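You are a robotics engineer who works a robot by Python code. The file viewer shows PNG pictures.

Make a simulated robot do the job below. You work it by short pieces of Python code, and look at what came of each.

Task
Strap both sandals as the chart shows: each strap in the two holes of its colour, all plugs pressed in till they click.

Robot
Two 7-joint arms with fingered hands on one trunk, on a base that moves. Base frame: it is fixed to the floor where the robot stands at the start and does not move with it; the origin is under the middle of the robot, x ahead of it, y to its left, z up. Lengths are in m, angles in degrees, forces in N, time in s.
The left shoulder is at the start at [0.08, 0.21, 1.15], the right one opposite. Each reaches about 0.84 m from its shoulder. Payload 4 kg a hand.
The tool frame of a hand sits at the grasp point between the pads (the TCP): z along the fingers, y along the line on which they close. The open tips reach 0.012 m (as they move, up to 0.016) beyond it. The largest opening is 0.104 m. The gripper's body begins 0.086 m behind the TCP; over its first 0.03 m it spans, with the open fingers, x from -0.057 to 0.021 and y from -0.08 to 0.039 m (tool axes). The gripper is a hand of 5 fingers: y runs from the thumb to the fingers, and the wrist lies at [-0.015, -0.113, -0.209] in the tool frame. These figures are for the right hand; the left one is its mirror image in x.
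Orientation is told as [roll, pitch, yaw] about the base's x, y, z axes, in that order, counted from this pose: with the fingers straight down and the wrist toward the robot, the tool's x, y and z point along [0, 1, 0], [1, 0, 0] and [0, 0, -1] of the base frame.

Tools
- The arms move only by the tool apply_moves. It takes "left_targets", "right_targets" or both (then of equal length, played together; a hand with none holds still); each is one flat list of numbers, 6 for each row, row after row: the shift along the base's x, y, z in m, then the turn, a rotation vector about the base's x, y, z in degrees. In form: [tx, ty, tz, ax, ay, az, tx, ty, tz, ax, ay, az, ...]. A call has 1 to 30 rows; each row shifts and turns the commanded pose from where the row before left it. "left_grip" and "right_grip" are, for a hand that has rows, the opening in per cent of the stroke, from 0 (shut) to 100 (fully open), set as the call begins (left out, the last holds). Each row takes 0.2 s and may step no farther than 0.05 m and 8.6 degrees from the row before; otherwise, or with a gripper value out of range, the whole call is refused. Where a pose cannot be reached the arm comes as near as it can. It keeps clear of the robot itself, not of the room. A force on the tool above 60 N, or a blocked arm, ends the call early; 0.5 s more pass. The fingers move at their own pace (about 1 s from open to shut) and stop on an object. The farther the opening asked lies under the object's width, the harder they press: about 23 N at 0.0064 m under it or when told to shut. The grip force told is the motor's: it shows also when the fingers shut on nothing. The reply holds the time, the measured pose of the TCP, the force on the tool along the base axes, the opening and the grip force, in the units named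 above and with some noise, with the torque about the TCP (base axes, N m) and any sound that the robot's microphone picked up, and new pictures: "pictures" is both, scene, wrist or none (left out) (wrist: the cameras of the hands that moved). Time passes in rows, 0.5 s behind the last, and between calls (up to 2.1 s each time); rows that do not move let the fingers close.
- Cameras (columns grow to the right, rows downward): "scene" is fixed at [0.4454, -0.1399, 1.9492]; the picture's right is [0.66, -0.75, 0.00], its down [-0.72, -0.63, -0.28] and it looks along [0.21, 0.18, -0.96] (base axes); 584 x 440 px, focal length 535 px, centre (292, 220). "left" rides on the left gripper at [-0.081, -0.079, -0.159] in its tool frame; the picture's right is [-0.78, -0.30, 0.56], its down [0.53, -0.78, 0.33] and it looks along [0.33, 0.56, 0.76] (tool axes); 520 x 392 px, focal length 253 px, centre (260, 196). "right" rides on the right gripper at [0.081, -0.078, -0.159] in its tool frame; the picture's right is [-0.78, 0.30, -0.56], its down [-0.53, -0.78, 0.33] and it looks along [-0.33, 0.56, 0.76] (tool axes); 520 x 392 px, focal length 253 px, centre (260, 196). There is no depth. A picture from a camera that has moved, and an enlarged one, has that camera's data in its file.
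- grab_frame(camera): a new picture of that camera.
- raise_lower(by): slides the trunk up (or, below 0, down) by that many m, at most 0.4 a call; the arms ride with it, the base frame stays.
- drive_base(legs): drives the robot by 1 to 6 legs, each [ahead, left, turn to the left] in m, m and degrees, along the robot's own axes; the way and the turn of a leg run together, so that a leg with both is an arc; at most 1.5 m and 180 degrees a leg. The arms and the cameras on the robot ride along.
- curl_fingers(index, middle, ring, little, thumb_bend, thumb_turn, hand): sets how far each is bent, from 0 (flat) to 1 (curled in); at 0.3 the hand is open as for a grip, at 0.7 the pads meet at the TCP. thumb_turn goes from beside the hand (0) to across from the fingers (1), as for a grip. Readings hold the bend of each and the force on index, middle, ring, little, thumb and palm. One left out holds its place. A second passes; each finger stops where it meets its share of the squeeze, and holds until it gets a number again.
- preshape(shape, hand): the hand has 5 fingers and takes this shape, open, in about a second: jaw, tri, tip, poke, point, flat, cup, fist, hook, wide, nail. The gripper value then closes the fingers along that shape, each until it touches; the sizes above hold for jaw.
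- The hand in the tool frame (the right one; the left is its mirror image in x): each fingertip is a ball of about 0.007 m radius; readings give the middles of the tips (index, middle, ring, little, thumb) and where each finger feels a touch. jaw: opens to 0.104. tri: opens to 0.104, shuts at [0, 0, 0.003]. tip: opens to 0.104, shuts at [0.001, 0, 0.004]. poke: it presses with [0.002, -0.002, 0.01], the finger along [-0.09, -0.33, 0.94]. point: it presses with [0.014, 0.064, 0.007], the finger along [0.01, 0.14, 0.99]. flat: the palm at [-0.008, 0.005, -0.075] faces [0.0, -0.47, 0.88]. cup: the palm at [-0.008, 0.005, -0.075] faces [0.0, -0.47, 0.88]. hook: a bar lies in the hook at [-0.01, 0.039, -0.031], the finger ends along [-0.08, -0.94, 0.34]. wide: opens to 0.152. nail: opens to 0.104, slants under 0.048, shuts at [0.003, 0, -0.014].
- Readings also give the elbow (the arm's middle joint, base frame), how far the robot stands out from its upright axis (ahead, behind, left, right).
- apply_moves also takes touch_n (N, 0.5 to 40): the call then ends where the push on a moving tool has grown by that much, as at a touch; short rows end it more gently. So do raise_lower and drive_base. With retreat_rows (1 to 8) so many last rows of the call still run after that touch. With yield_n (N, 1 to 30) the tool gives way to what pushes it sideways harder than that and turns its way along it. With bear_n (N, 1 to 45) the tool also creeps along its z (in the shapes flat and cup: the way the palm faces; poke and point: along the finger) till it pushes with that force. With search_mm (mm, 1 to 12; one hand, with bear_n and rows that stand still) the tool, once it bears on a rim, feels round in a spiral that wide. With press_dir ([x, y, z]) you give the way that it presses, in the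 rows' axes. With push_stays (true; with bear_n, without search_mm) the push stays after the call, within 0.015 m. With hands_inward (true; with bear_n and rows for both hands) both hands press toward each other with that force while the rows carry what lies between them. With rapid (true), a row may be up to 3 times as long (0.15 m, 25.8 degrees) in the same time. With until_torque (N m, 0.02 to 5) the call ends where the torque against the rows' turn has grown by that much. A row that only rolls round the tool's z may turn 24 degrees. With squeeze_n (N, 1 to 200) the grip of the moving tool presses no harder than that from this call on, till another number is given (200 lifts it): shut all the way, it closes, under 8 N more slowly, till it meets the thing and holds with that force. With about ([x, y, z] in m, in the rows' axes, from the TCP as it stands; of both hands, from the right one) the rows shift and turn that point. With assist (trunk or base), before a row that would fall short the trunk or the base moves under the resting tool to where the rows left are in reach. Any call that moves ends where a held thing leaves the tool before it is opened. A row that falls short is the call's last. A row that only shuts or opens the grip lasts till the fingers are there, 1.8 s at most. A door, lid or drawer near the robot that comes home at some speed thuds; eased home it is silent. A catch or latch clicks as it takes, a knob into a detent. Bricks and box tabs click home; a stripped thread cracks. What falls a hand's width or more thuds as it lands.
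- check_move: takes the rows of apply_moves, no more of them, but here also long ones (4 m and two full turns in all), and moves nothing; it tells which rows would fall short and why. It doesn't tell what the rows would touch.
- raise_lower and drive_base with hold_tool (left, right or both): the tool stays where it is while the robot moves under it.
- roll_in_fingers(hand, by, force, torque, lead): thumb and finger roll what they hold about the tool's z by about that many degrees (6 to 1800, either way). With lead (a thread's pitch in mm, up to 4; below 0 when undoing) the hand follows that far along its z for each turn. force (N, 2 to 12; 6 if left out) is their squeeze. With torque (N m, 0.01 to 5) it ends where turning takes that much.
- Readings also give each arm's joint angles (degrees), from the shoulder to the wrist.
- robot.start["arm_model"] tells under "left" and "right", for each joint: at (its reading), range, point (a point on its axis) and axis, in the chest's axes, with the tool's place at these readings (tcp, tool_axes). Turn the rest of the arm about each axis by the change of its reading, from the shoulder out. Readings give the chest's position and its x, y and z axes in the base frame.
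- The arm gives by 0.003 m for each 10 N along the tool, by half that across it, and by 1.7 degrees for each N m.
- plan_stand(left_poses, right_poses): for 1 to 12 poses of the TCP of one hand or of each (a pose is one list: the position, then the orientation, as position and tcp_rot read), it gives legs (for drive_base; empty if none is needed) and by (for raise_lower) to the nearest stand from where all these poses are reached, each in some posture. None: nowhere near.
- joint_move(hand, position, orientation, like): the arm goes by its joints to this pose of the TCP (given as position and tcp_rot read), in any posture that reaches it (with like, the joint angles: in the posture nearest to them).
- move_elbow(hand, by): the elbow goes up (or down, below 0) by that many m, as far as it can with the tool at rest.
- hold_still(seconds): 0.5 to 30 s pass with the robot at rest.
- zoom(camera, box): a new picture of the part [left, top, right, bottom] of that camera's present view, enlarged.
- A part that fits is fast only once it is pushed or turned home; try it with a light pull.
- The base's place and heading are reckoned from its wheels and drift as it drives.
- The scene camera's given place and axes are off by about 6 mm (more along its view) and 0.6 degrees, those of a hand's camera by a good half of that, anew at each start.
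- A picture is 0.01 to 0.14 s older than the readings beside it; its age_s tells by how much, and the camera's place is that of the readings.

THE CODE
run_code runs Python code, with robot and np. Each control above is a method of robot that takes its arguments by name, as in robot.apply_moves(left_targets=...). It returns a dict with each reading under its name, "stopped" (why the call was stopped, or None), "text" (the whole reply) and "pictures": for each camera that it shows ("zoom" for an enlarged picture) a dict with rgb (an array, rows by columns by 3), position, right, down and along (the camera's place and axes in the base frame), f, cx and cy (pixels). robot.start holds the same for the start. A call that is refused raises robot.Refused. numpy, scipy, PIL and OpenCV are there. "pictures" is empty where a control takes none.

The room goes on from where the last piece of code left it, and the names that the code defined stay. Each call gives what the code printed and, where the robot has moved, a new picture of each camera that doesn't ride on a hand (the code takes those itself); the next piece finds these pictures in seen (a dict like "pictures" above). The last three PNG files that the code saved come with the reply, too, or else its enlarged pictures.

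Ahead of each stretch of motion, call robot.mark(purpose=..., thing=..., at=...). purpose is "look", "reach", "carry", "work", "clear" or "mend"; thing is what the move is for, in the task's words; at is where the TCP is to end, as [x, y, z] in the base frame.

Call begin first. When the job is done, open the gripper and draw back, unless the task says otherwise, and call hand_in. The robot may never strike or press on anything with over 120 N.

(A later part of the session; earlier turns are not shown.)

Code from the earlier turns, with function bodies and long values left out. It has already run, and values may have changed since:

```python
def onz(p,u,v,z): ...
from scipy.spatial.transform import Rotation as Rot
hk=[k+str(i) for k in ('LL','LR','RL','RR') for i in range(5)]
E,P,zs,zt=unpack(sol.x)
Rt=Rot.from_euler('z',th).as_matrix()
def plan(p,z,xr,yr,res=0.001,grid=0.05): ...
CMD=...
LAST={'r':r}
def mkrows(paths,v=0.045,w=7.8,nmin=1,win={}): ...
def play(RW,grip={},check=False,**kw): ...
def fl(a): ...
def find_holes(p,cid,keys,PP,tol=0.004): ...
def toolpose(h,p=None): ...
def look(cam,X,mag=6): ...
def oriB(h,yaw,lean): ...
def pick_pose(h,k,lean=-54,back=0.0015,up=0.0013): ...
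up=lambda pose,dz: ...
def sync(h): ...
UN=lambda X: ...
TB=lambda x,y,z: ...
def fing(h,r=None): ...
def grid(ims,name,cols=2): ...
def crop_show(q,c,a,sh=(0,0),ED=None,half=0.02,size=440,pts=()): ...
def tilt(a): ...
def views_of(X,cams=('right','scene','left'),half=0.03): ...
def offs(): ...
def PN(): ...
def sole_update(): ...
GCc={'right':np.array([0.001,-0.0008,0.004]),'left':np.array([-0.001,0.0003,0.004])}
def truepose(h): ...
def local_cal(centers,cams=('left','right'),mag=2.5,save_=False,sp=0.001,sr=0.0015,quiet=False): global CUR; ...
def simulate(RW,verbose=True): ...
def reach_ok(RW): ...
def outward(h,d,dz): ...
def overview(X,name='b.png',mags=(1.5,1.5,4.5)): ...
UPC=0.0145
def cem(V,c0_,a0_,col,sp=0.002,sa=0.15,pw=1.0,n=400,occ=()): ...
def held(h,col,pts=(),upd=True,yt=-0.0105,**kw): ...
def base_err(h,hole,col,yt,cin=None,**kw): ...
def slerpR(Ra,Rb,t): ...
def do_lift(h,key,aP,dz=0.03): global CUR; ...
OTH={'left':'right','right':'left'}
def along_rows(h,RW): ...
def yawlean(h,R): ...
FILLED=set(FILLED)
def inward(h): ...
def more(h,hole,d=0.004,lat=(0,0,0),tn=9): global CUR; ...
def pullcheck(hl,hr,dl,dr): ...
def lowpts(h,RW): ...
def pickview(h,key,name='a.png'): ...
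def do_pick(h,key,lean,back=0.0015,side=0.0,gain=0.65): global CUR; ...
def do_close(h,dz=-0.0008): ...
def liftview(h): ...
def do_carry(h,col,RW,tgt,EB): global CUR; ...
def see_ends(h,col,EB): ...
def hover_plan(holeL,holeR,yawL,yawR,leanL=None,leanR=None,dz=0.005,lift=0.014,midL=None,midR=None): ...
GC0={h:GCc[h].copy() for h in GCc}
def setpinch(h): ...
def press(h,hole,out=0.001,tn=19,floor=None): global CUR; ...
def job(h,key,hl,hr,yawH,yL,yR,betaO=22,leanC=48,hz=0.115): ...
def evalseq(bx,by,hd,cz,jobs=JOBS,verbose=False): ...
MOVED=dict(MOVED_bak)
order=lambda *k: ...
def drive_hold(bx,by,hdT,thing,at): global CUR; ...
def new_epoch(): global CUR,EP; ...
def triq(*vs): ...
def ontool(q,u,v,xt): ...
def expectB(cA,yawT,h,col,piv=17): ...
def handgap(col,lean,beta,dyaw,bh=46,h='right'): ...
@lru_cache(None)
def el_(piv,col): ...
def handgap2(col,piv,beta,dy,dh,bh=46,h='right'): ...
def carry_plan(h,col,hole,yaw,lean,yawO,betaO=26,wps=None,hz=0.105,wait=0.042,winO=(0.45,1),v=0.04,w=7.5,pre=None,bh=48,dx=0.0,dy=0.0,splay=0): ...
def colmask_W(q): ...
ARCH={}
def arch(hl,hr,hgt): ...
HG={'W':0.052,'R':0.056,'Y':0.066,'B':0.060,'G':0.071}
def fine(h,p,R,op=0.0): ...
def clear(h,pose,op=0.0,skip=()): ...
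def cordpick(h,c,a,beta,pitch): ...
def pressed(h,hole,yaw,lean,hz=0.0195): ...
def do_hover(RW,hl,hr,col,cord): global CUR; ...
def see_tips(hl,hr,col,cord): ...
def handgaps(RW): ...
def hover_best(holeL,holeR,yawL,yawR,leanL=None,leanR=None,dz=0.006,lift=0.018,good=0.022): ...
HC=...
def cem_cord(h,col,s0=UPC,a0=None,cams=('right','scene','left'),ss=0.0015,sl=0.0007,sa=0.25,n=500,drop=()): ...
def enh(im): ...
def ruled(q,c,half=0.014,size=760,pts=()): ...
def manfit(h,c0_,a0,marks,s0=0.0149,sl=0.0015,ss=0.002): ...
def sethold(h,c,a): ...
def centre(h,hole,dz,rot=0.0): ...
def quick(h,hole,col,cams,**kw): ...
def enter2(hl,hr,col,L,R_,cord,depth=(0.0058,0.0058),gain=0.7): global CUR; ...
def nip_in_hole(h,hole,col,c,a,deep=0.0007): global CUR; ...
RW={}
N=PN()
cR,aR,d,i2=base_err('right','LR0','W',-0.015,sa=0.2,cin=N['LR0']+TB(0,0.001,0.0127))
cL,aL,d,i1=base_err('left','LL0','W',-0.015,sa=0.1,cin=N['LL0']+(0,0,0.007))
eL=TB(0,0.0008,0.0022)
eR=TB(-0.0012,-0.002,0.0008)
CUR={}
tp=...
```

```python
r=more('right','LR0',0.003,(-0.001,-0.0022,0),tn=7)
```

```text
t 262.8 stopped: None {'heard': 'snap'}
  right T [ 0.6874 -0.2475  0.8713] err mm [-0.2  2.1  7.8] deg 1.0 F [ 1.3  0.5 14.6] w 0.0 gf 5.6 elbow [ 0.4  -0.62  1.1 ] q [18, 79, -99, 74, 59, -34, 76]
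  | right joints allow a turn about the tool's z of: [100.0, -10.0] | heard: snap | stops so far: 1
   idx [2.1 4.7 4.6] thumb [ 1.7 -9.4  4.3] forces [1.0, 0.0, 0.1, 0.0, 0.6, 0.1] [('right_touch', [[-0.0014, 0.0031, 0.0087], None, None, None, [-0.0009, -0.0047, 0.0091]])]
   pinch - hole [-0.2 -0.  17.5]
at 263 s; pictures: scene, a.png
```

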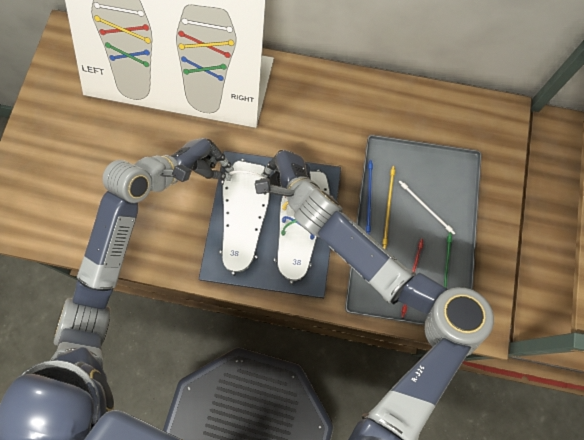

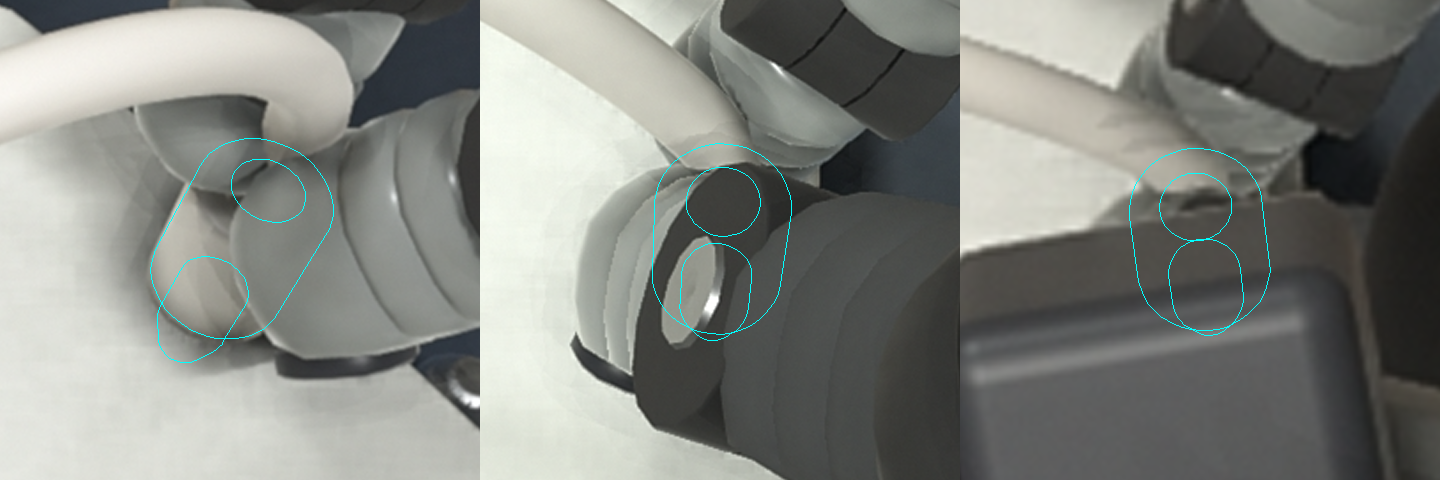

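```python
r=pullcheck('LL0','LR0',0.0052,0.0155)
q=look('scene',TB(0.63,-0.59,0.83),2.0); plan(q,0.8295,(0.41,0.86),(-0.76,-0.44),0.0005).save('b.png')
```

```text
t 264.1 stopped: None {}
  left T [ 0.687  -0.1692  0.8838] err mm [ 0.5 -3.5  1.7] deg 0.5 F [0.2 0.2 0.1] w 0.0 gf 6.6 elbow [0.33 0.05 0.9 ] q [43, 37, -44, 88, 53, -69, 21]
  right T [ 0.6876 -0.2485  0.8803] err mm [0.1 1.1 1.3] deg 0.3 F [-0.7 -0.2 -0.3] w 0.0 gf 2.4 elbow [ 0.41 -0.62  1.11] q [18, 80, -98, 76, 59, -36, 76]
  | left joints allow a turn about the tool's z of: [110.0, -150.0] | right joints allow a turn about the tool's z of: [100.0, -10.0] | stops so far: 1
   mean F [-0.07, -0.23, -0.61] [-0.15, 0.1, -0.39]
   left pinch-hole [ 0.3  0.5 27.3]
   right pinch-hole [-1.2 -0.2 23.5]
at 264 s; pictures: scene, a.png, b.png
```

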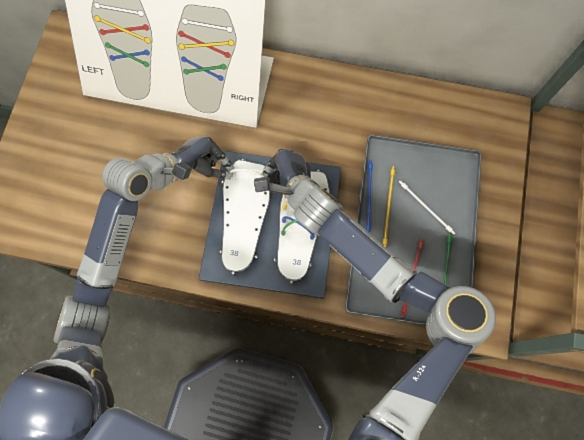

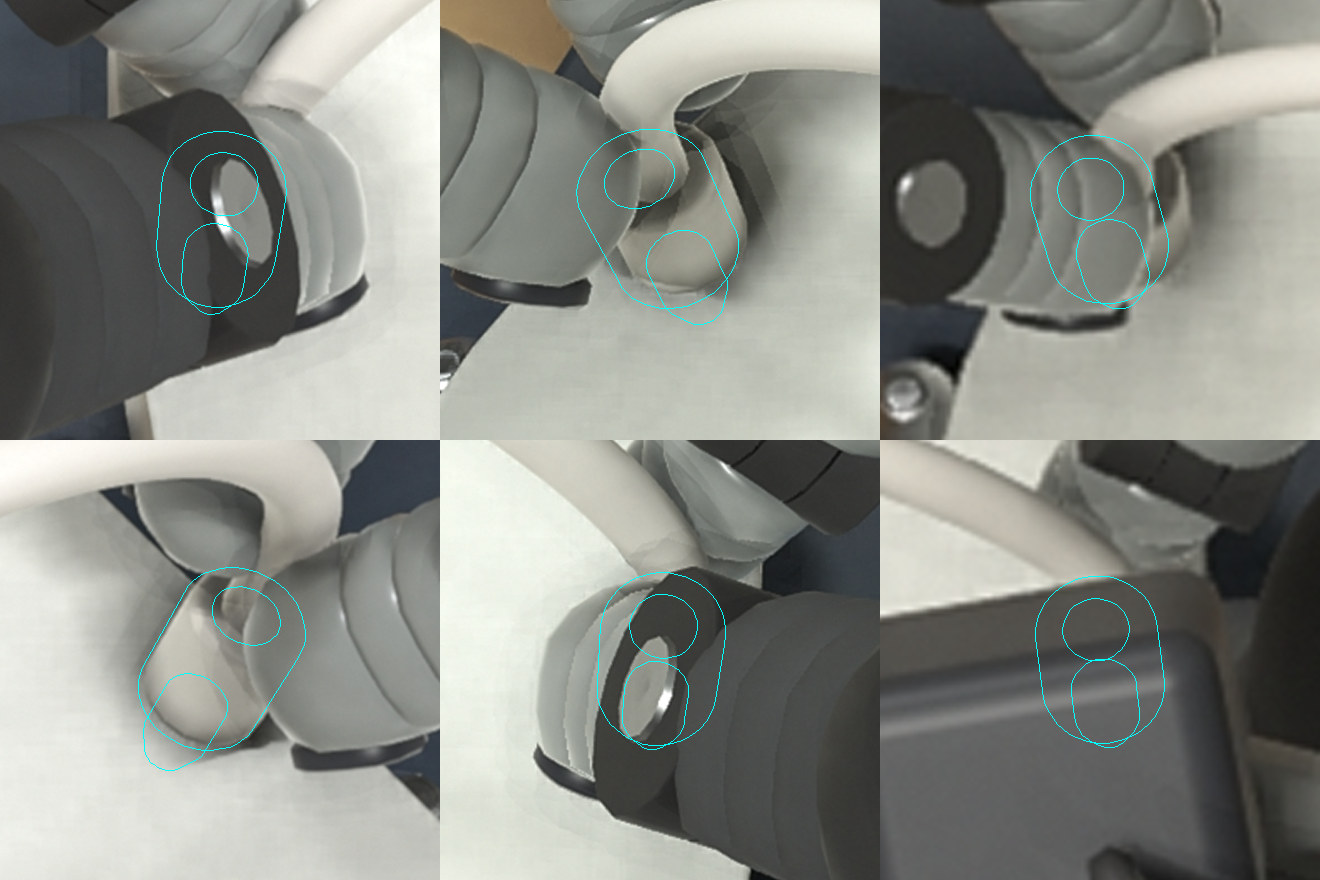

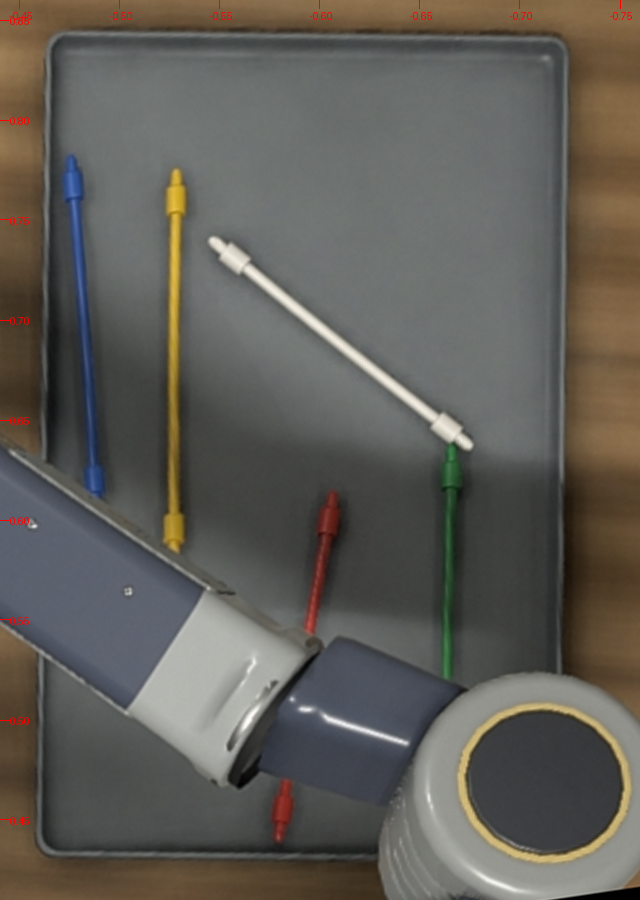

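```python
N=PN(); q=look('scene',(N['LL2']+N['LR2'])/2,5); o=find_holes(q['raw'],'s',[k for k in hk if k[0]=='L' and k not in FILLED],{k:UN(N[k]) for k in hk},0.003)
print({k:(Rt.T@(onz(q,*o[k],zs)-N[k])*1000)[:2].round(1).tolist() for k in o})
X=N['LL0']+(0,0,0.006); V1=views_of(X,('right','scene'),half=0.02); X2=N['LR0']+(0,0,0.006); V2=views_of(X2,('left',),half=0.02)
grid([ruled(q,X,size=640)[0] for q in V1]+[ruled(V2[0],X2,size=640)[0]],'a.png',3)
```

```text
{'LL1': [2.0, -0.8], 'LL2': [1.6, -0.6], 'LL3': [1.3, -0.4], 'LL4': [1.1, -0.2], 'LR1': [0.4, -1.3], 'LR2': [0.3, -1.0], 'LR3': [0.1, -0.7], 'LR4': [0.0, -0.4]}
at 264 s; pictures: a.png
```

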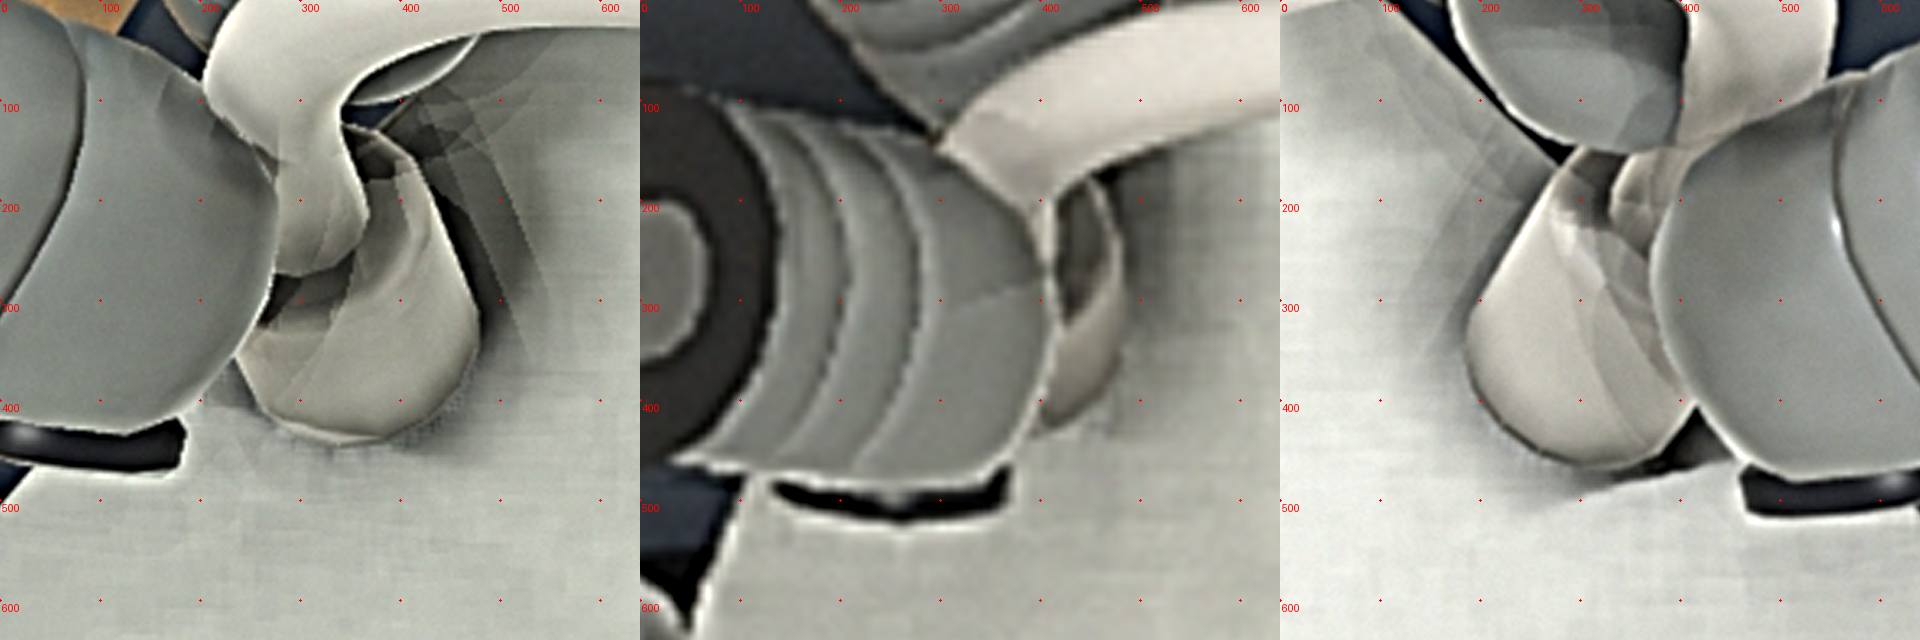

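```python
ARCH['LW']=('LL0','LR0',HG['W'])
def release(dl,dr,gl,gr,thing):
    global CUR
    robot.mark(purpose='clear',thing=thing,at=fl(truepose('left')[0]+(0,0,0.045)))
    if max(dl,dr)>0.0015: play({'left':np.array([[0,0,-dl,0,0,0]]),'right':np.array([[0,0,-dr,0,0,0]])}); dl=dr=0
    play({'left':np.array([[0,0,-dl,0,0,0],np.zeros(6)]),'right':np.array([[0,0,-dr,0,0,0],np.zeros(6)])},{'left':gl,'right':gr}); CUR={}
    for h in CMD: sync(h); GCc[h]=GC0[h].copy()
def to_pick_plan(h,key,lean,other_pose,zmid=0.975,side=0.0,winO=(0,0.5),hovz=0.018,extra=None):
    o=OTH[h]; pp,aP=pick_pose(h,key,lean); pp=(pp[0]+side*pp[1][:,1],pp[1]); hov=up(pp,hovz)
    p1=outward(h,0.012,0.06); o1=outward(o,0.012,0.06)
    m1=((p1[0]*0.72+hov[0]*0.28)*[1,1,0]+(0,0,zmid),slerpR(p1[1],hov[1],0.2))
    m2=((p1[0]*0.25+hov[0]*0.75)*[1,1,0]+(0,0,zmid-0.02),slerpR(p1[1],hov[1],0.66))
    near=(hov[0]+(0,0,0.03),slerpR(p1[1],hov[1],0.95))
    P_={h:[p1,m1,m2,near,hov],o:[o1]+(extra or [])+[other_pose]}; RW=mkrows(P_,win={o:winO})
    g=simulate(RW); ok=reach_ok(RW)
    print('   ',len(RW[h]),'rows gap %.3f'%g,ok,'arch gaps',{k:[clear(k,p_,6)[0][0][0] for p_ in along_rows(k,RW)][:12] for k in RW},clear(h,pp,5))
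    return P_,{o:winO},g,ok,hov,aP
for h in CMD: sync(h)
lw=(TB(0.70,-0.185,0.985),oriB('left',-5,20))
P_,win,g,ok,hov,aP=to_pick_plan('right','W2b',-54,lw)
```

```text
sim left 15 rows q [32, 59, -46, 89, 45, -85, 37] err 0.0000 margin 30 elbow [0.42 0.06 0.99] gaps: table 0.042 post 0.604 shelf 0.595
  sim right 15 rows q [9, 86, -131, 43, 62, -89, 58] err 0.0000 margin 16 elbow [ 0.43 -0.57  1.15] gaps: table 0.069 post 0.090 shelf 0.117
  arm-arm gap min 0.048 at row 0, end 0.196
    15 rows gap 0.048 True arch gaps {'right': [np.float64(7.5), np.float64(31.6), np.float64(42.6), np.float64(38.3), np.float64(50.7), np.float64(63.7), np.float64(85.2), np.float64(111.6), np.float64(140.6), np.float64(142.2), np.float64(109.4), np.float64(81.0)], 'left': [np.float64(4.3), np.float64(15.7), np.float64(35.7), np.float64(47.1), np.float64(54.6), np.float64(62.8), np.float64(68.3), np.float64(69.5), np.float64(69.5), np.float64(69.5), np.float64(69.5), np.float64(69.5)]} ([(np.float64(47.2), 'RY', 'wrist'), (np.float64(58.5), 'RR', 'wrist')], 'low 0.825 thumb at [ 0.636 -0.652  0.832]')
at 264 s; pictures: scene
```

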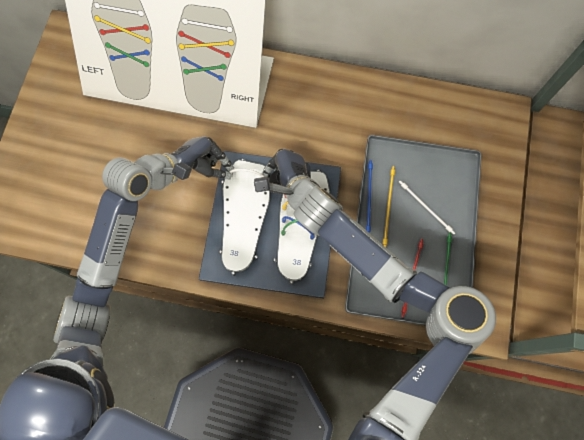

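```python
release(0.004,0.0015,16,11,'white strap on the left sandal')
P_,win,g,ok,hov,aP=to_pick_plan('right','W2b',-54,lw)
if g>0.012 and ok:
    robot.mark(purpose='reach',thing='white strap',at=fl(hov[0])); r=play(mkrows(P_,win=win)); CUR={}; print(offs()); fing('right')
    sole_update(); pickview('right','W2b'); overview((PN()['LR1']+PN()['LL1'])/2,mags=(2,1,5))
    N=PN(); V=views_of(N['W2b'],('right','scene'),half=0.02); c,a,s=cem(V,N['W2b'],aP,'W',sp=0.001,sa=0.04); print((Rt.T@(c-N['W2b'])*1000).round(1),tilt(a),tilt(aP),s)
    grid([crop_show(q,c,a,size=500) for q in V],'c.png',2)
```

```text
t 264.9 stopped: None {}
  left T [ 0.6865 -0.1665  0.88  ] err mm [-0.6  0.6  1.2] deg 0.1 F [-0.4 -1.3  0.7] w 0.0 gf 5.7 elbow [0.32 0.05 0.9 ] q [43, 36, -44, 87, 52, -68, 21]
  right T [ 0.6873 -0.2498  0.8791] err mm [-0.3  0.1  0.6] deg 0.1 F [-0.1 -0.1 -1.3] w 0.0 gf 3.1 elbow [ 0.41 -0.62  1.1 ] q [18, 80, -98, 75, 59, -36, 76]
  | left joints allow a turn about the tool's z of: [110.0, -150.0] | right joints allow a turn about the tool's z of: [100.0, -10.0] | stops so far: 1
t 266.4 stopped: None {}
  left T [ 0.6862 -0.1667  0.8796] err mm [-1.   0.4  0.8] deg 0.2 F [-0.2 -0.5 -0.2] w 0.015 gf 0.1 elbow [0.32 0.05 0.9 ] q [43, 36, -44, 87, 52, -68, 21]
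  right T [ 0.6876 -0.2497  0.8789] err mm [0.  0.3 0.4] deg 0.1 F [-0.3  0.1  0.7] w 0.0113 gf 0.2 elbow [ 0.41 -0.62  1.1 ] q [18, 80, -98, 75, 59, -36, 76]
  | left joints allow a turn about the tool's z of: [110.0, -150.0] | right joints allow a turn about the tool's z of: [100.0, -10.0] | stops so far: 1
  sim left 15 rows q [32, 59, -46, 89, 45, -85, 37] err 0.0000 margin 30 elbow [0.42 0.06 0.99] gaps: table 0.043 post 0.604 shelf 0.595
  sim right 15 rows q [9, 86, -131, 43, 62, -89, 58] err 0.0000 margin 16 elbow [ 0.43 -0.57  1.15] gaps: table 0.069 post 0.091 shelf 0.117
  arm-arm gap min 0.048 at row 0, end 0.196
    15 rows gap 0.048 True arch gaps {'right': [np.float64(7.2), np.float64(30.6), np.float64(42.9), np.float64(38.4), np.float64(50.4), np.float64(63.1), np.float64(84.5), np.float64(110.9), np.float64(140.0), np.float64(142.1), np.float64(109.4), np.float64(81.0)], 'left': [np.float64(2.8), np.float64(11.8), np.float64(30.9), np.float64(43.2), np.float64(52.2), np.float64(61.7), np.float64(68.1), np.float64(69.5), np.float64(69.5), np.float64(69.5), np.float64(69.5), np.float64(69.5)]} ([(np.float64(47.2), 'RY', 'wrist'), (np.float64(58.5), 'RR', 'wrist')], 'low 0.825 thumb at [ 0.636 -0.652  0.832]')
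t 269.9 stopped: None {}
  right T [ 0.6491 -0.6624  0.8489] err mm [ 0.5 -3.1 -2.7] deg 0.4 F [ 0.8  0.1 -0.6] w 0.0113 gf 0.1 elbow [ 0.42 -0.59  1.13] q [11, 84, -124, 44, 55, -92, 57]
  left T [ 0.7007 -0.1868  0.9861] err mm [ 0.7 -1.8  1.1] deg 0.1 F [-0.3 -0.1 -0.7] w 0.015 gf 0.0 elbow [0.42 0.07 0.99] q [33, 60, -47, 90, 45, -85, 38]
  | left joints allow a turn about the tool's z of: [120.0, -120.0] | right joints allow a turn about the tool's z of: [30.0, -90.0] | stops so far: 1
{'left': [2.1, -1.0, 1.2], 'right': [0.7, -2.8, -2.5]}
   idx [ 1.3 13.3  3.7] thumb [  0.3 -14.7   2.4] forces [0.0, 0.1, 0.1, 0.0, 0.1, 0.0] []
   soles {'L': [-0.3, -1.4, np.float64(-0.76), 8], 'R': [-0.8, -0.4, np.float64(-0.21), 2]}
[ 1.4 -0.6 -1.6] axisT [-0.61  -0.792  0.011] tilt from down 90.6 axisT [-0.634 -0.773  0.   ] tilt from down 90.0 -12.510387222818181
at 270 s; pictures: scene, a.png, b.png, c.png
```

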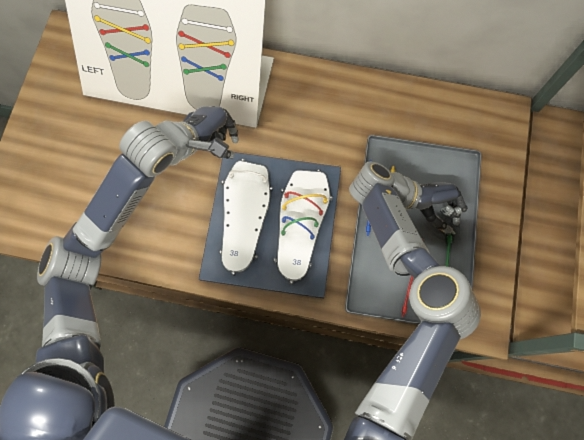

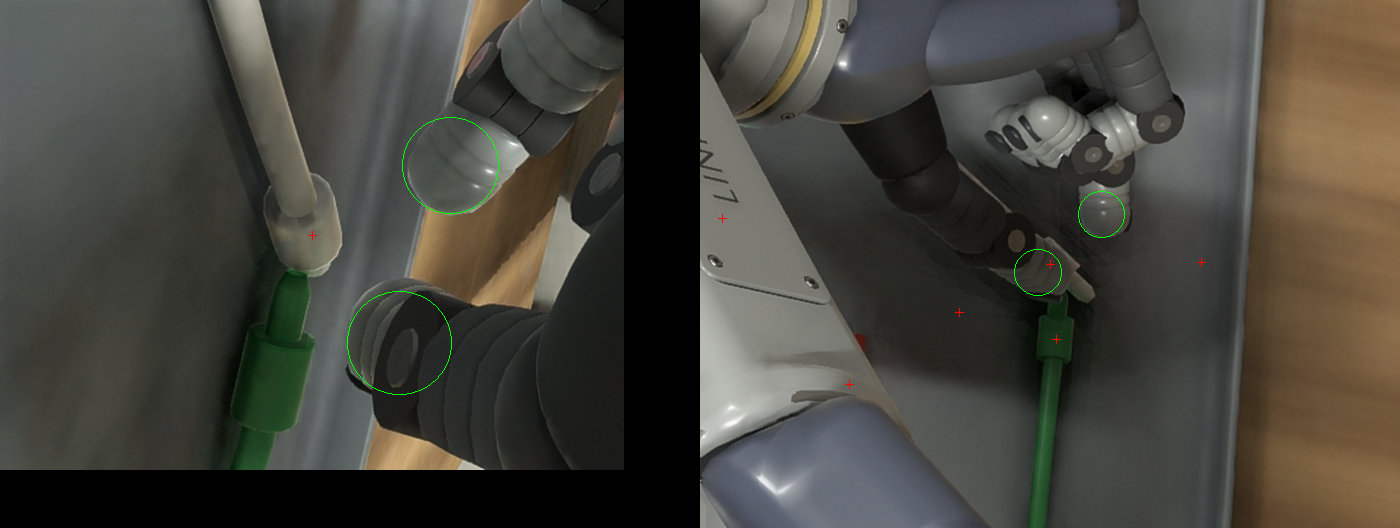

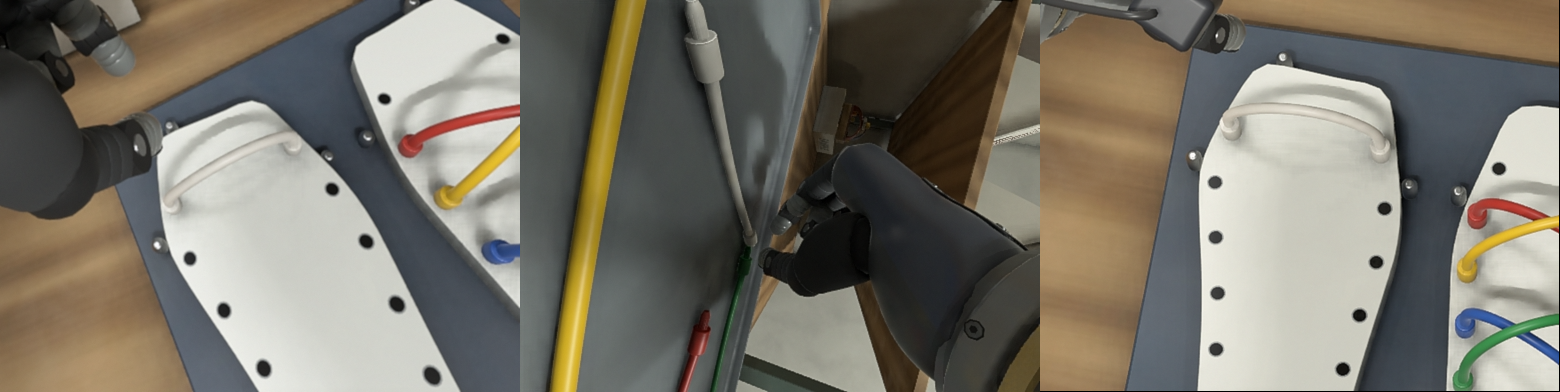

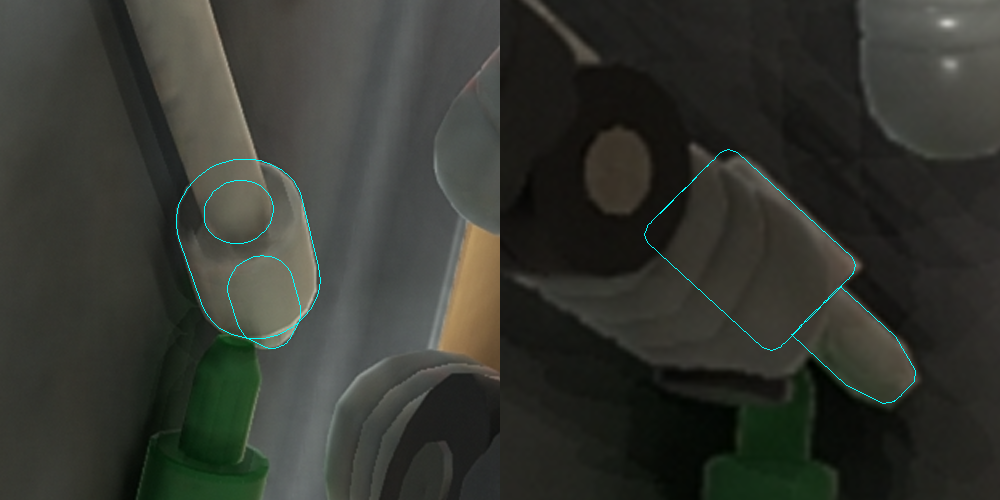

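```python
MOVED['W2b']=UN(np.r_[c[:2],0.8293]); MOVED['W2a']=UN(np.r_[N['W2a'][:2],0.8293])
aP,e=do_pick('right','W2b',-54,back=0.0018); fing('right')
pickview('right','W2b')
```

```text
t 271.9 stopped: stopped in row 7 (right hand): the force on the tool changed by as much as was asked; the commanded pose now lies on the row's line, as far along as the tool got {}
  right T [ 0.6484 -0.661   0.8343] err mm [-1.5 -0.6  3.6] deg 0.3 F [ 0.7 -0.6 -0.1] w 0.0114 gf 0.0 elbow [ 0.43 -0.58  1.12] q [10, 82, -124, 42, 54, -91, 57]
  | right joints allow a turn about the tool's z of: [30.0, -90.0] | stops so far: 1 | stopped in row 7 (right hand): the force on the tool changed by as much as was asked; the commanded pose now lies on the row's line, as far along as the tool got
   pinch - plug [-0.8  2.   2.5] along -1.1 side -1.9
   idx [ 1.7 12.9  3.4] thumb [  0.3 -14.7   2.4] forces [0.4, 0.1, 0.1, 0.0, 0.1, 0.0] [('right_touch', [[0.0036, 0.014, 0.0113], None, None, None, None])]
at 272 s; pictures: scene, a.png
```

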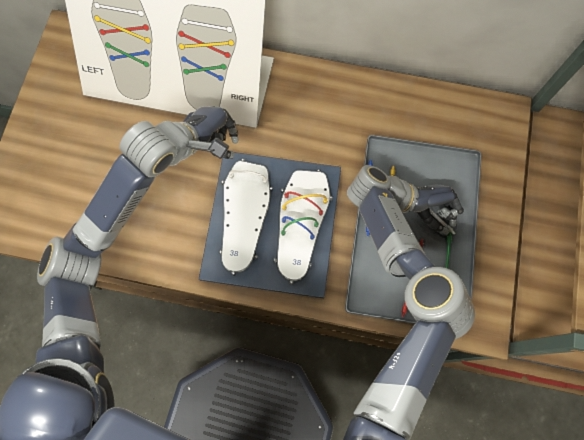

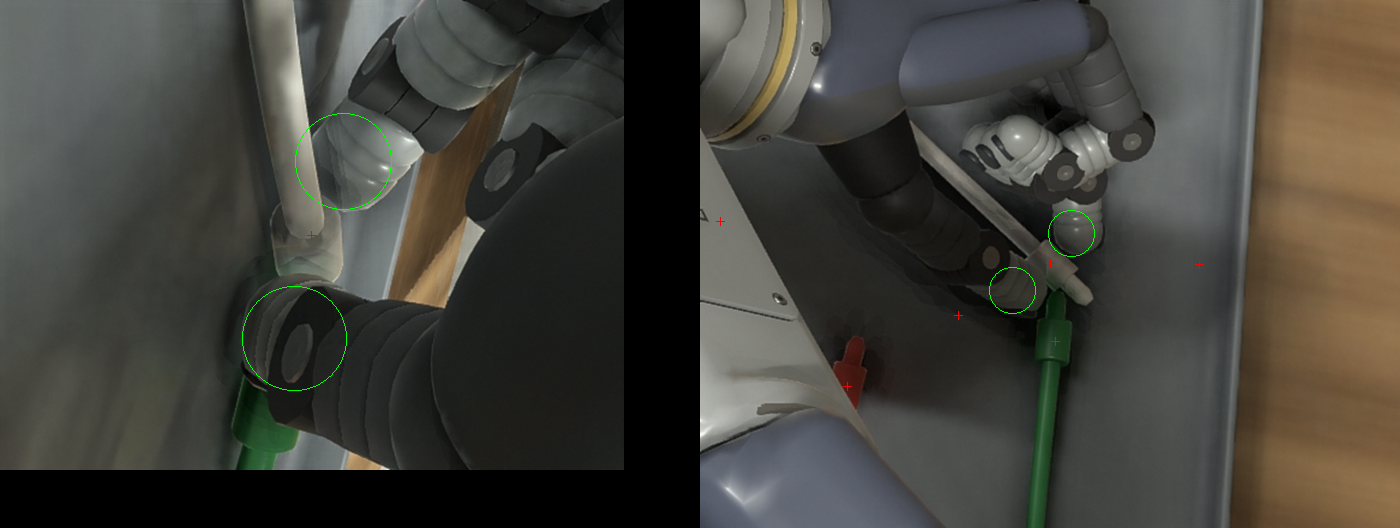

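```python
tp,tR=toolpose('right'); sd=tR[:,1]*0.001
r=play({'right':np.array([np.r_[sd[:2],-0.0005,0,0,0],np.zeros(6),np.zeros(6)])},{'right':0},squeeze_n=4.5); fing('right')
f=np.array(r['right_fingertips']); gap=f[0,1]-f[4,1]; print(gap)
def depth(h):
    f=np.array(LAST['r'][h+'_fingertips']); t=LAST['r'][h+'_touch']; m=(f[0]+f[4])/2; s=1 if h=='right' else -1
    if t[0] is None or t[4] is None: return None
    e=(np.array(t[0])+np.array(t[4]))/2-m; return 'gap %.1f touch offset'%(1000*(f[0,1]-f[4,1])),(e*1000).round(1)
if 0.0175<gap<0.0225:
    r=do_lift('right','W2b',aP); print(depth('right'))
    c,a,ims=held('right','W',cams=('right','scene'),upd=False,sp=0.0015,sa=0.12); grid(ims,'b.png',2)
    tp,tR=truepose('right'); f=np.array(r['right_fingertips']); e=tR.T@(c-tp)-(f[0]+f[4])/2; at=tR.T@a; print('perp offset mm',np.linalg.norm((e-(e@at)*at)[[0,2]])*1000)
liftview('right')
```

```text
t 273.0 stopped: None {}
  right T [ 0.6503 -0.6593  0.834 ] err mm [-0.3  1.8  3.8] deg 0.3 F [0.5 0.7 2.2] w 0.0003 gf 4.3 elbow [ 0.42 -0.58  1.12] q [10, 82, -124, 42, 54, -91, 57]
  | right joints allow a turn about the tool's z of: [30.0, -90.0] | stops so far: 1
   idx [ 1.3 10.3  5.2] thumb [-1.1 -9.6  3.5] forces [6.4, 0.0, 0.0, 0.0, 5.1, 0.0] [('right_touch', [[0.002, 0.0062, 0.0068], None, None, None, [0.0009, -0.0038, 0.0052]])]
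0.0199
t 274.2 stopped: None {}
  right T [ 0.6508 -0.6559  0.8636] err mm [-1.8  2.9  3.4] deg 0.3 F [-0.7  0.6 -1.1] w 0.0003 gf 3.0 elbow [ 0.42 -0.59  1.14] q [11, 85, -122, 46, 54, -94, 56]
  | right joints allow a turn about the tool's z of: [40.0, -90.0] | stops so far: 1
   idx [1.1 8.4 5. ] thumb [ 0.1 -9.1  3.7] forces [4.0, 0.0, 0.0, 0.0, 4.1, 0.0] [('right_touch', [[0.0019, 0.0047, 0.0058], None, None, None, [0.0023, -0.0053, 0.005]])]
('gap 17.5 touch offset', array([1.5, 0.1, 1.1]))
 plug [ 0.6486 -0.6601  0.8593] axisT [-0.647 -0.763  0.   ] tilt from down 90.0 score -6
   in tool [ 2.8 -0.4  5.7] [-0.586 -0.026  0.81 ] beta 36
perp offset mm 2.564061028843806
at 274 s; pictures: scene, b.png, a.png
```

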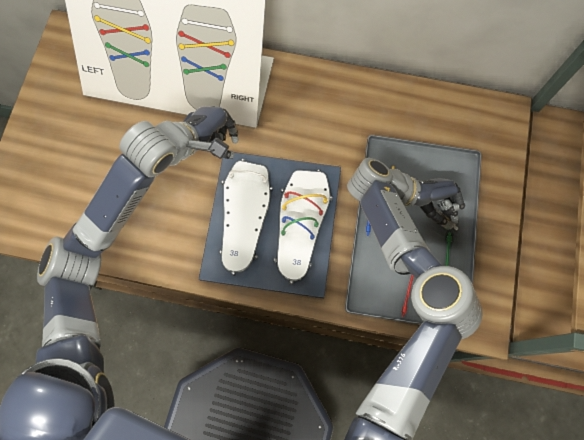

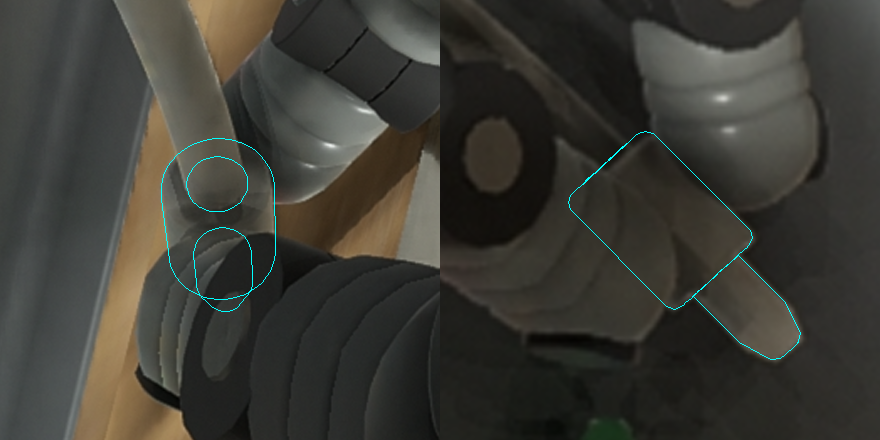

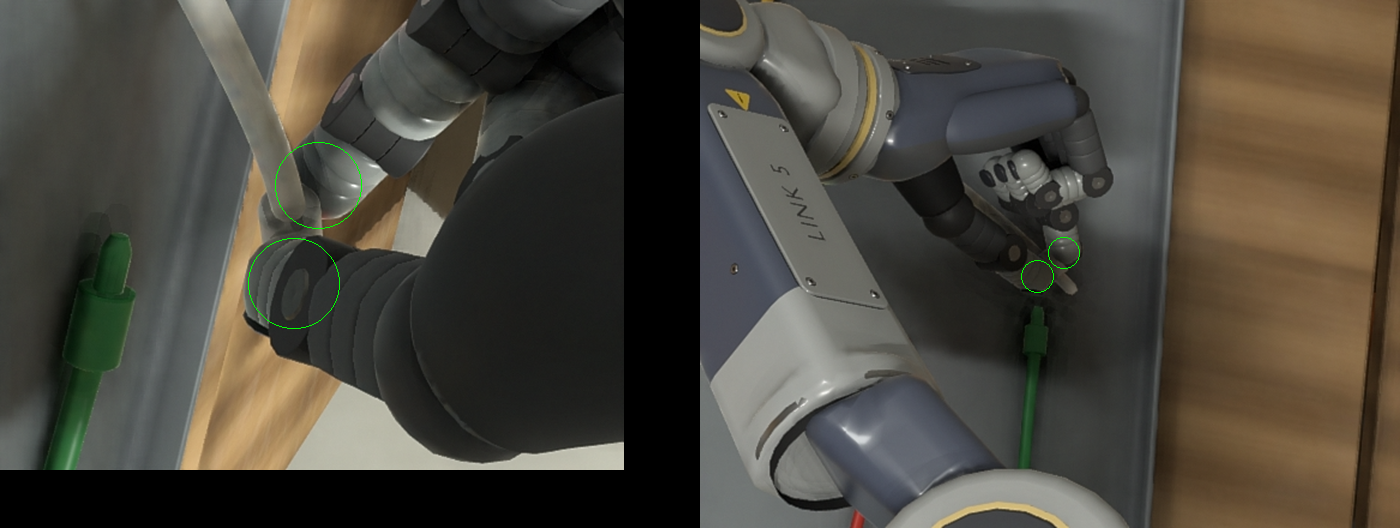

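```python
import inspect
print({k:(Rt.T@PN()[k]).round(4).tolist() for k in hk})
for yaw in (-20,-10,0,10):
    for b in (22,26,30,34,38):
        print('left',yaw,b,clear('left',pressed('left','RL0',yaw,b)))
for yaw in (-10,0,10):
    for b in (36,42):
        print('right',yaw,b,clear('right',pressed('right','RR0',yaw,b)))
overview(TB(0.68,-0.5,0.85),mags=(1,1,2.5))
```

```text
{'LL0': [0.6881, -0.1717, 0.8523], 'LL1': [0.6601, -0.1683, 0.8523], 'LL2': [0.632, -0.1738, 0.8523], 'LL3': [0.6039, -0.1799, 0.8523], 'LL4': [0.5758, -0.1844, 0.8523], 'LR0': [0.6873, -0.247, 0.8523], 'LR1': [0.6592, -0.2534, 0.8523], 'LR2': [0.6311, -0.2539, 0.8523], 'LR3': [0.6031, -0.2503, 0.8523], 'LR4': [0.5751, -0.2468, 0.8523], 'RL0': [0.6881, -0.3062, 0.8523], 'RL1': [0.6601, -0.2994, 0.8523], 'RL2': [0.632, -0.2986, 0.8523], 'RL3': [0.604, -0.3019, 0.8523], 'RL4': [0.5759, -0.305, 0.8523], 'RR0': [0.688, -0.3815, 0.8523], 'RR1': [0.66, -0.3846, 0.8523], 'RR2': [0.6319, -0.3787, 0.8523], 'RR3': [0.6039, -0.3722, 0.8523], 'RR4': [0.5758, -0.3674, 0.8523]}
left -20 22 ([(np.float64(5.5), 'RR', 'thumb'), (np.float64(18.5), 'LW', 'little')], 'low 0.865 thumb at [ 0.68  -0.302  0.872]')
left -20 26 ([(np.float64(6.0), 'RR', 'thumb'), (np.float64(16.0), 'LW', 'little')], 'low 0.865 thumb at [ 0.68  -0.302  0.872]')
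left -20 30 ([(np.float64(6.6), 'RR', 'thumb'), (np.float64(14.2), 'LW', 'little')], 'low 0.865 thumb at [ 0.68  -0.302  0.872]')
left -20 34 ([(np.float64(7.1), 'RR', 'thumb'), (np.float64(12.7), 'LW', 'little')], 'low 0.865 thumb at [ 0.68  -0.302  0.872]')
left -20 38 ([(np.float64(7.5), 'RR', 'thumb'), (np.float64(9.8), 'LW', 'thumb')], 'low 0.865 thumb at [ 0.68  -0.302  0.872]')
left -10 22 ([(np.float64(2.4), 'RR', 'thumb'), (np.float64(11.4), 'LW', 'little')], 'low 0.865 thumb at [ 0.679 -0.303  0.872]')
left -10 26 ([(np.float64(3.1), 'RR', 'thumb'), (np.float64(7.5), 'LW', 'little')], 'low 0.865 thumb at [ 0.679 -0.303  0.872]')
left -10 30 ([(np.float64(3.5), 'RR', 'thumb'), (np.float64(4.2), 'LW', 'little')], 'low 0.865 thumb at [ 0.679 -0.303  0.872]')
left -10 34 ([(np.float64(1.9), 'LW', 'little'), (np.float64(3.8), 'RR', 'thumb')], 'low 0.865 thumb at [ 0.679 -0.303  0.872]')
left -10 38 ([(np.float64(-0.6), 'LW', 'little'), (np.float64(4.2), 'RR', 'thumb')], 'low 0.865 thumb at [ 0.679 -0.303  0.872]')
left 0 22 ([(np.float64(-0.7), 'RR', 'thumb'), (np.float64(8.1), 'LW', 'little')], 'low 0.865 thumb at [ 0.679 -0.305  0.872]')
left 0 26 ([(np.float64(-0.4), 'RR', 'thumb'), (np.float64(3.4), 'LW', 'little')], 'low 0.865 thumb at [ 0.679 -0.305  0.872]')
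left 0 30 ([(np.float64(-1.2), 'LW', 'little'), (np.float64(0.1), 'RR', 'thumb')], 'low 0.865 thumb at [ 0.679 -0.305  0.872]')
left 0 34 ([(np.float64(-5.7), 'LW', 'little'), (np.float64(0.7), 'RR', 'thumb')], 'low 0.865 thumb at [ 0.679 -0.305  0.872]')
left 0 38 ([(np.float64(-7.9), 'LW', 'little'), (np.float64(1.1), 'RR', 'thumb')], 'low 0.865 thumb at [ 0.679 -0.305  0.872]')
left 10 22 ([(np.float64(-3.6), 'RR', 'thumb'), (np.float64(4.8), 'LW', 'little')], 'low 0.865 thumb at [ 0.679 -0.307  0.872]')
left 10 26 ([(np.float64(-3.2), 'RR', 'thumb'), (np.float64(-0.1), 'LW', 'little')], 'low 0.865 thumb at [ 0.679 -0.307  0.872]')
left 10 30 ([(np.float64(-4.8), 'LW', 'little'), (np.float64(-3.1), 'RR', 'thumb')], 'low 0.865 thumb at [ 0.679 -0.307  0.872]')
left 10 34 ([(np.float64(-8.7), 'LW', 'little'), (np.float64(-3.0), 'RR', 'thumb')], 'low 0.865 thumb at [ 0.679 -0.307  0.872]')
left 10 38 ([(np.float64(-6.7), 'LW', 'little'), (np.float64(-2.7), 'RR', 'thumb')], 'low 0.865 thumb at [ 0.679 -0.307  0.872]')
right -10 36 ([(np.float64(-0.3), 'RY', 'thumb'), (np.float64(21.9), 'RR', 'thumb')], 'low 0.865 thumb at [ 0.68  -0.381  0.872]')
right -10 42 ([(np.float64(0.2), 'RY', 'thumb'), (np.float64(22.9), 'RR', 'thumb')], 'low 0.865 thumb at [ 0.68  -0.381  0.872]')
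right 0 36 ([(np.float64(3.4), 'RY', 'thumb'), (np.float64(27.5), 'RR', 'thumb')], 'low 0.865 thumb at [ 0.68  -0.383  0.872]')
right 0 42 ([(np.float64(4.1), 'RY', 'thumb'), (np.float64(28.6), 'RR', 'thumb')], 'low 0.865 thumb at [ 0.68  -0.383  0.872]')
right 10 36 ([(np.float64(6.6), 'RY', 'thumb'), (np.float64(32.4), 'RR', 'thumb')], 'low 0.865 thumb at [ 0.68  -0.384  0.872]')
right 10 42 ([(np.float64(7.1), 'RY', 'thumb'), (np.float64(33.5), 'RR', 'thumb')], 'low 0.865 thumb at [ 0.68  -0.384  0.872]')
at 274 s; pictures: b.png
```

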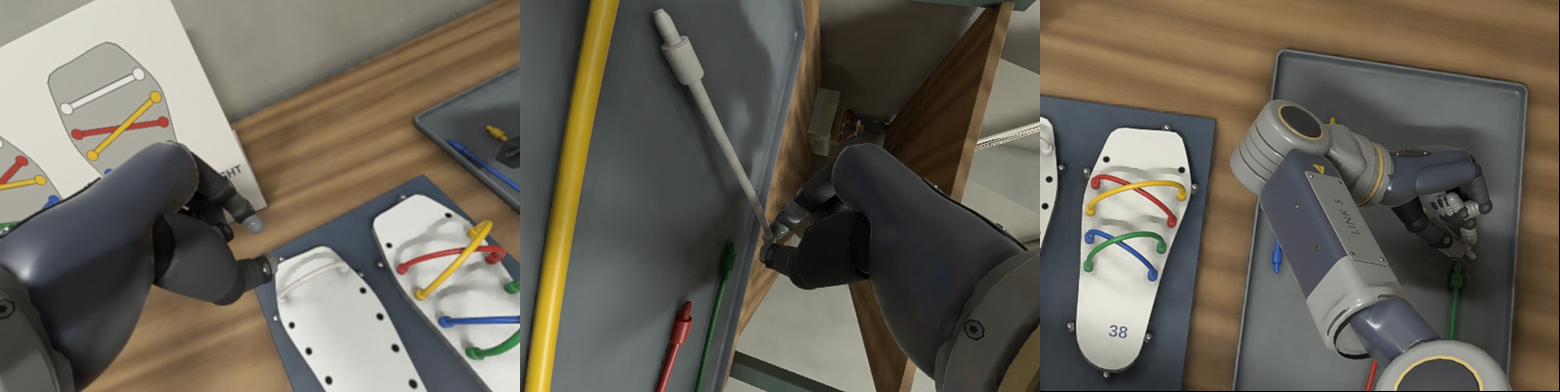

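```python
print(LAST['r']['right_finger forces'],depth('right'))
for h in CMD: print(h,(Rt.T@CMD[h][0]).round(3),np.round(yawlean(h,CMD[h][1])))
R0=CMD['right'][1]
def mk_wps(h,col,hole,yaw,lean,splay,pts,fr,bh=48):
    s=-1 if h=='right' else 1
    R=oriB(h,yaw,lean); aA=R@np.array([s*np.sin(np.radians(bh)),0,np.cos(np.radians(bh))]); R=Rot.from_rotvec(aA*np.radians(splay*s)).as_matrix()@R
    return [(TB(*p),slerpR(CMD[h][1],R,f)) for p,f in zip(pts,fr)]
for splay,bO in ((24,30),):
    wps=mk_wps('right','W','RR0',-4,38,splay,[(0.66,-0.64,0.905),(0.675,-0.585,0.955),(0.69,-0.48,0.968)],[0.16,0.5,0.85])
    RW,tgt,EB=carry_plan('right','W','RR0',-4,38,-14,betaO=bO,wps=wps,hz=0.095,dx=0.008,splay=splay,bh=48)
```

```text
[4.0, 0.0, 0.0, 0.0, 4.1, 0.0] ('gap 17.5 touch offset', array([1.5, 0.1, 1.1]))
left [ 0.7   -0.185  0.985] [-5. 20. -0.]
right [ 0.651 -0.658  0.865] [-38. -54.   0.]
    0 tcp [ 0.652 -0.655  0.872] yaw/lean [-36. -52.   3.] free tip [ 0.697 -0.596  0.748]
    2 tcp [ 0.66  -0.639  0.904] yaw/lean [-25. -40.  10.] free tip [ 0.702 -0.567  0.789]
    4 tcp [ 0.667 -0.614  0.928] yaw/lean [-16. -25.  14.] free tip [ 0.7   -0.528  0.825]
    6 tcp [ 0.674 -0.589  0.95 ] yaw/lean [ -9. -11.  15.] free tip [ 0.693 -0.49   0.861]
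    8 tcp [ 0.68  -0.547  0.96 ] yaw/lean [-3.  4. 15.] free tip [ 0.682 -0.439  0.887]
    10 tcp [ 0.687 -0.5    0.965] yaw/lean [ 4. 19. 12.] free tip [ 0.67  -0.389  0.91 ]
    12 tcp [ 0.694 -0.433  0.959] yaw/lean [11. 32.  8.] free tip [ 0.662 -0.323  0.921]
    14 tcp [ 0.698 -0.386  0.951] yaw/lean [16. 39.  5.] free tip [ 0.659 -0.278  0.921]
   other [ 0.705 -0.248  0.95 ] [-11.  -9.   5.] B [ 0.703 -0.281  0.927] axisT [ 0.044  0.627 -0.778] tilt from down 39.0
  sim left 15 rows q [14, 72, -61, 74, 35, -93, 38] err 0.0000 margin 22 elbow [ 0.47 -0.01  1.05] gaps: table 0.092 post 0.467 shelf 0.444
  sim right 15 rows q [29, 76, -73, 56, 106, -62, 4] err 0.0000 margin 23 elbow [ 0.37 -0.66  1.08] gaps: table 0.098 post 0.040 shelf 0.069
  arm-arm gap min 0.056 at row 14, end 0.056
   gap 0.056 True hand gap at grasp 0.024
at 274 s; pictures: scene
```

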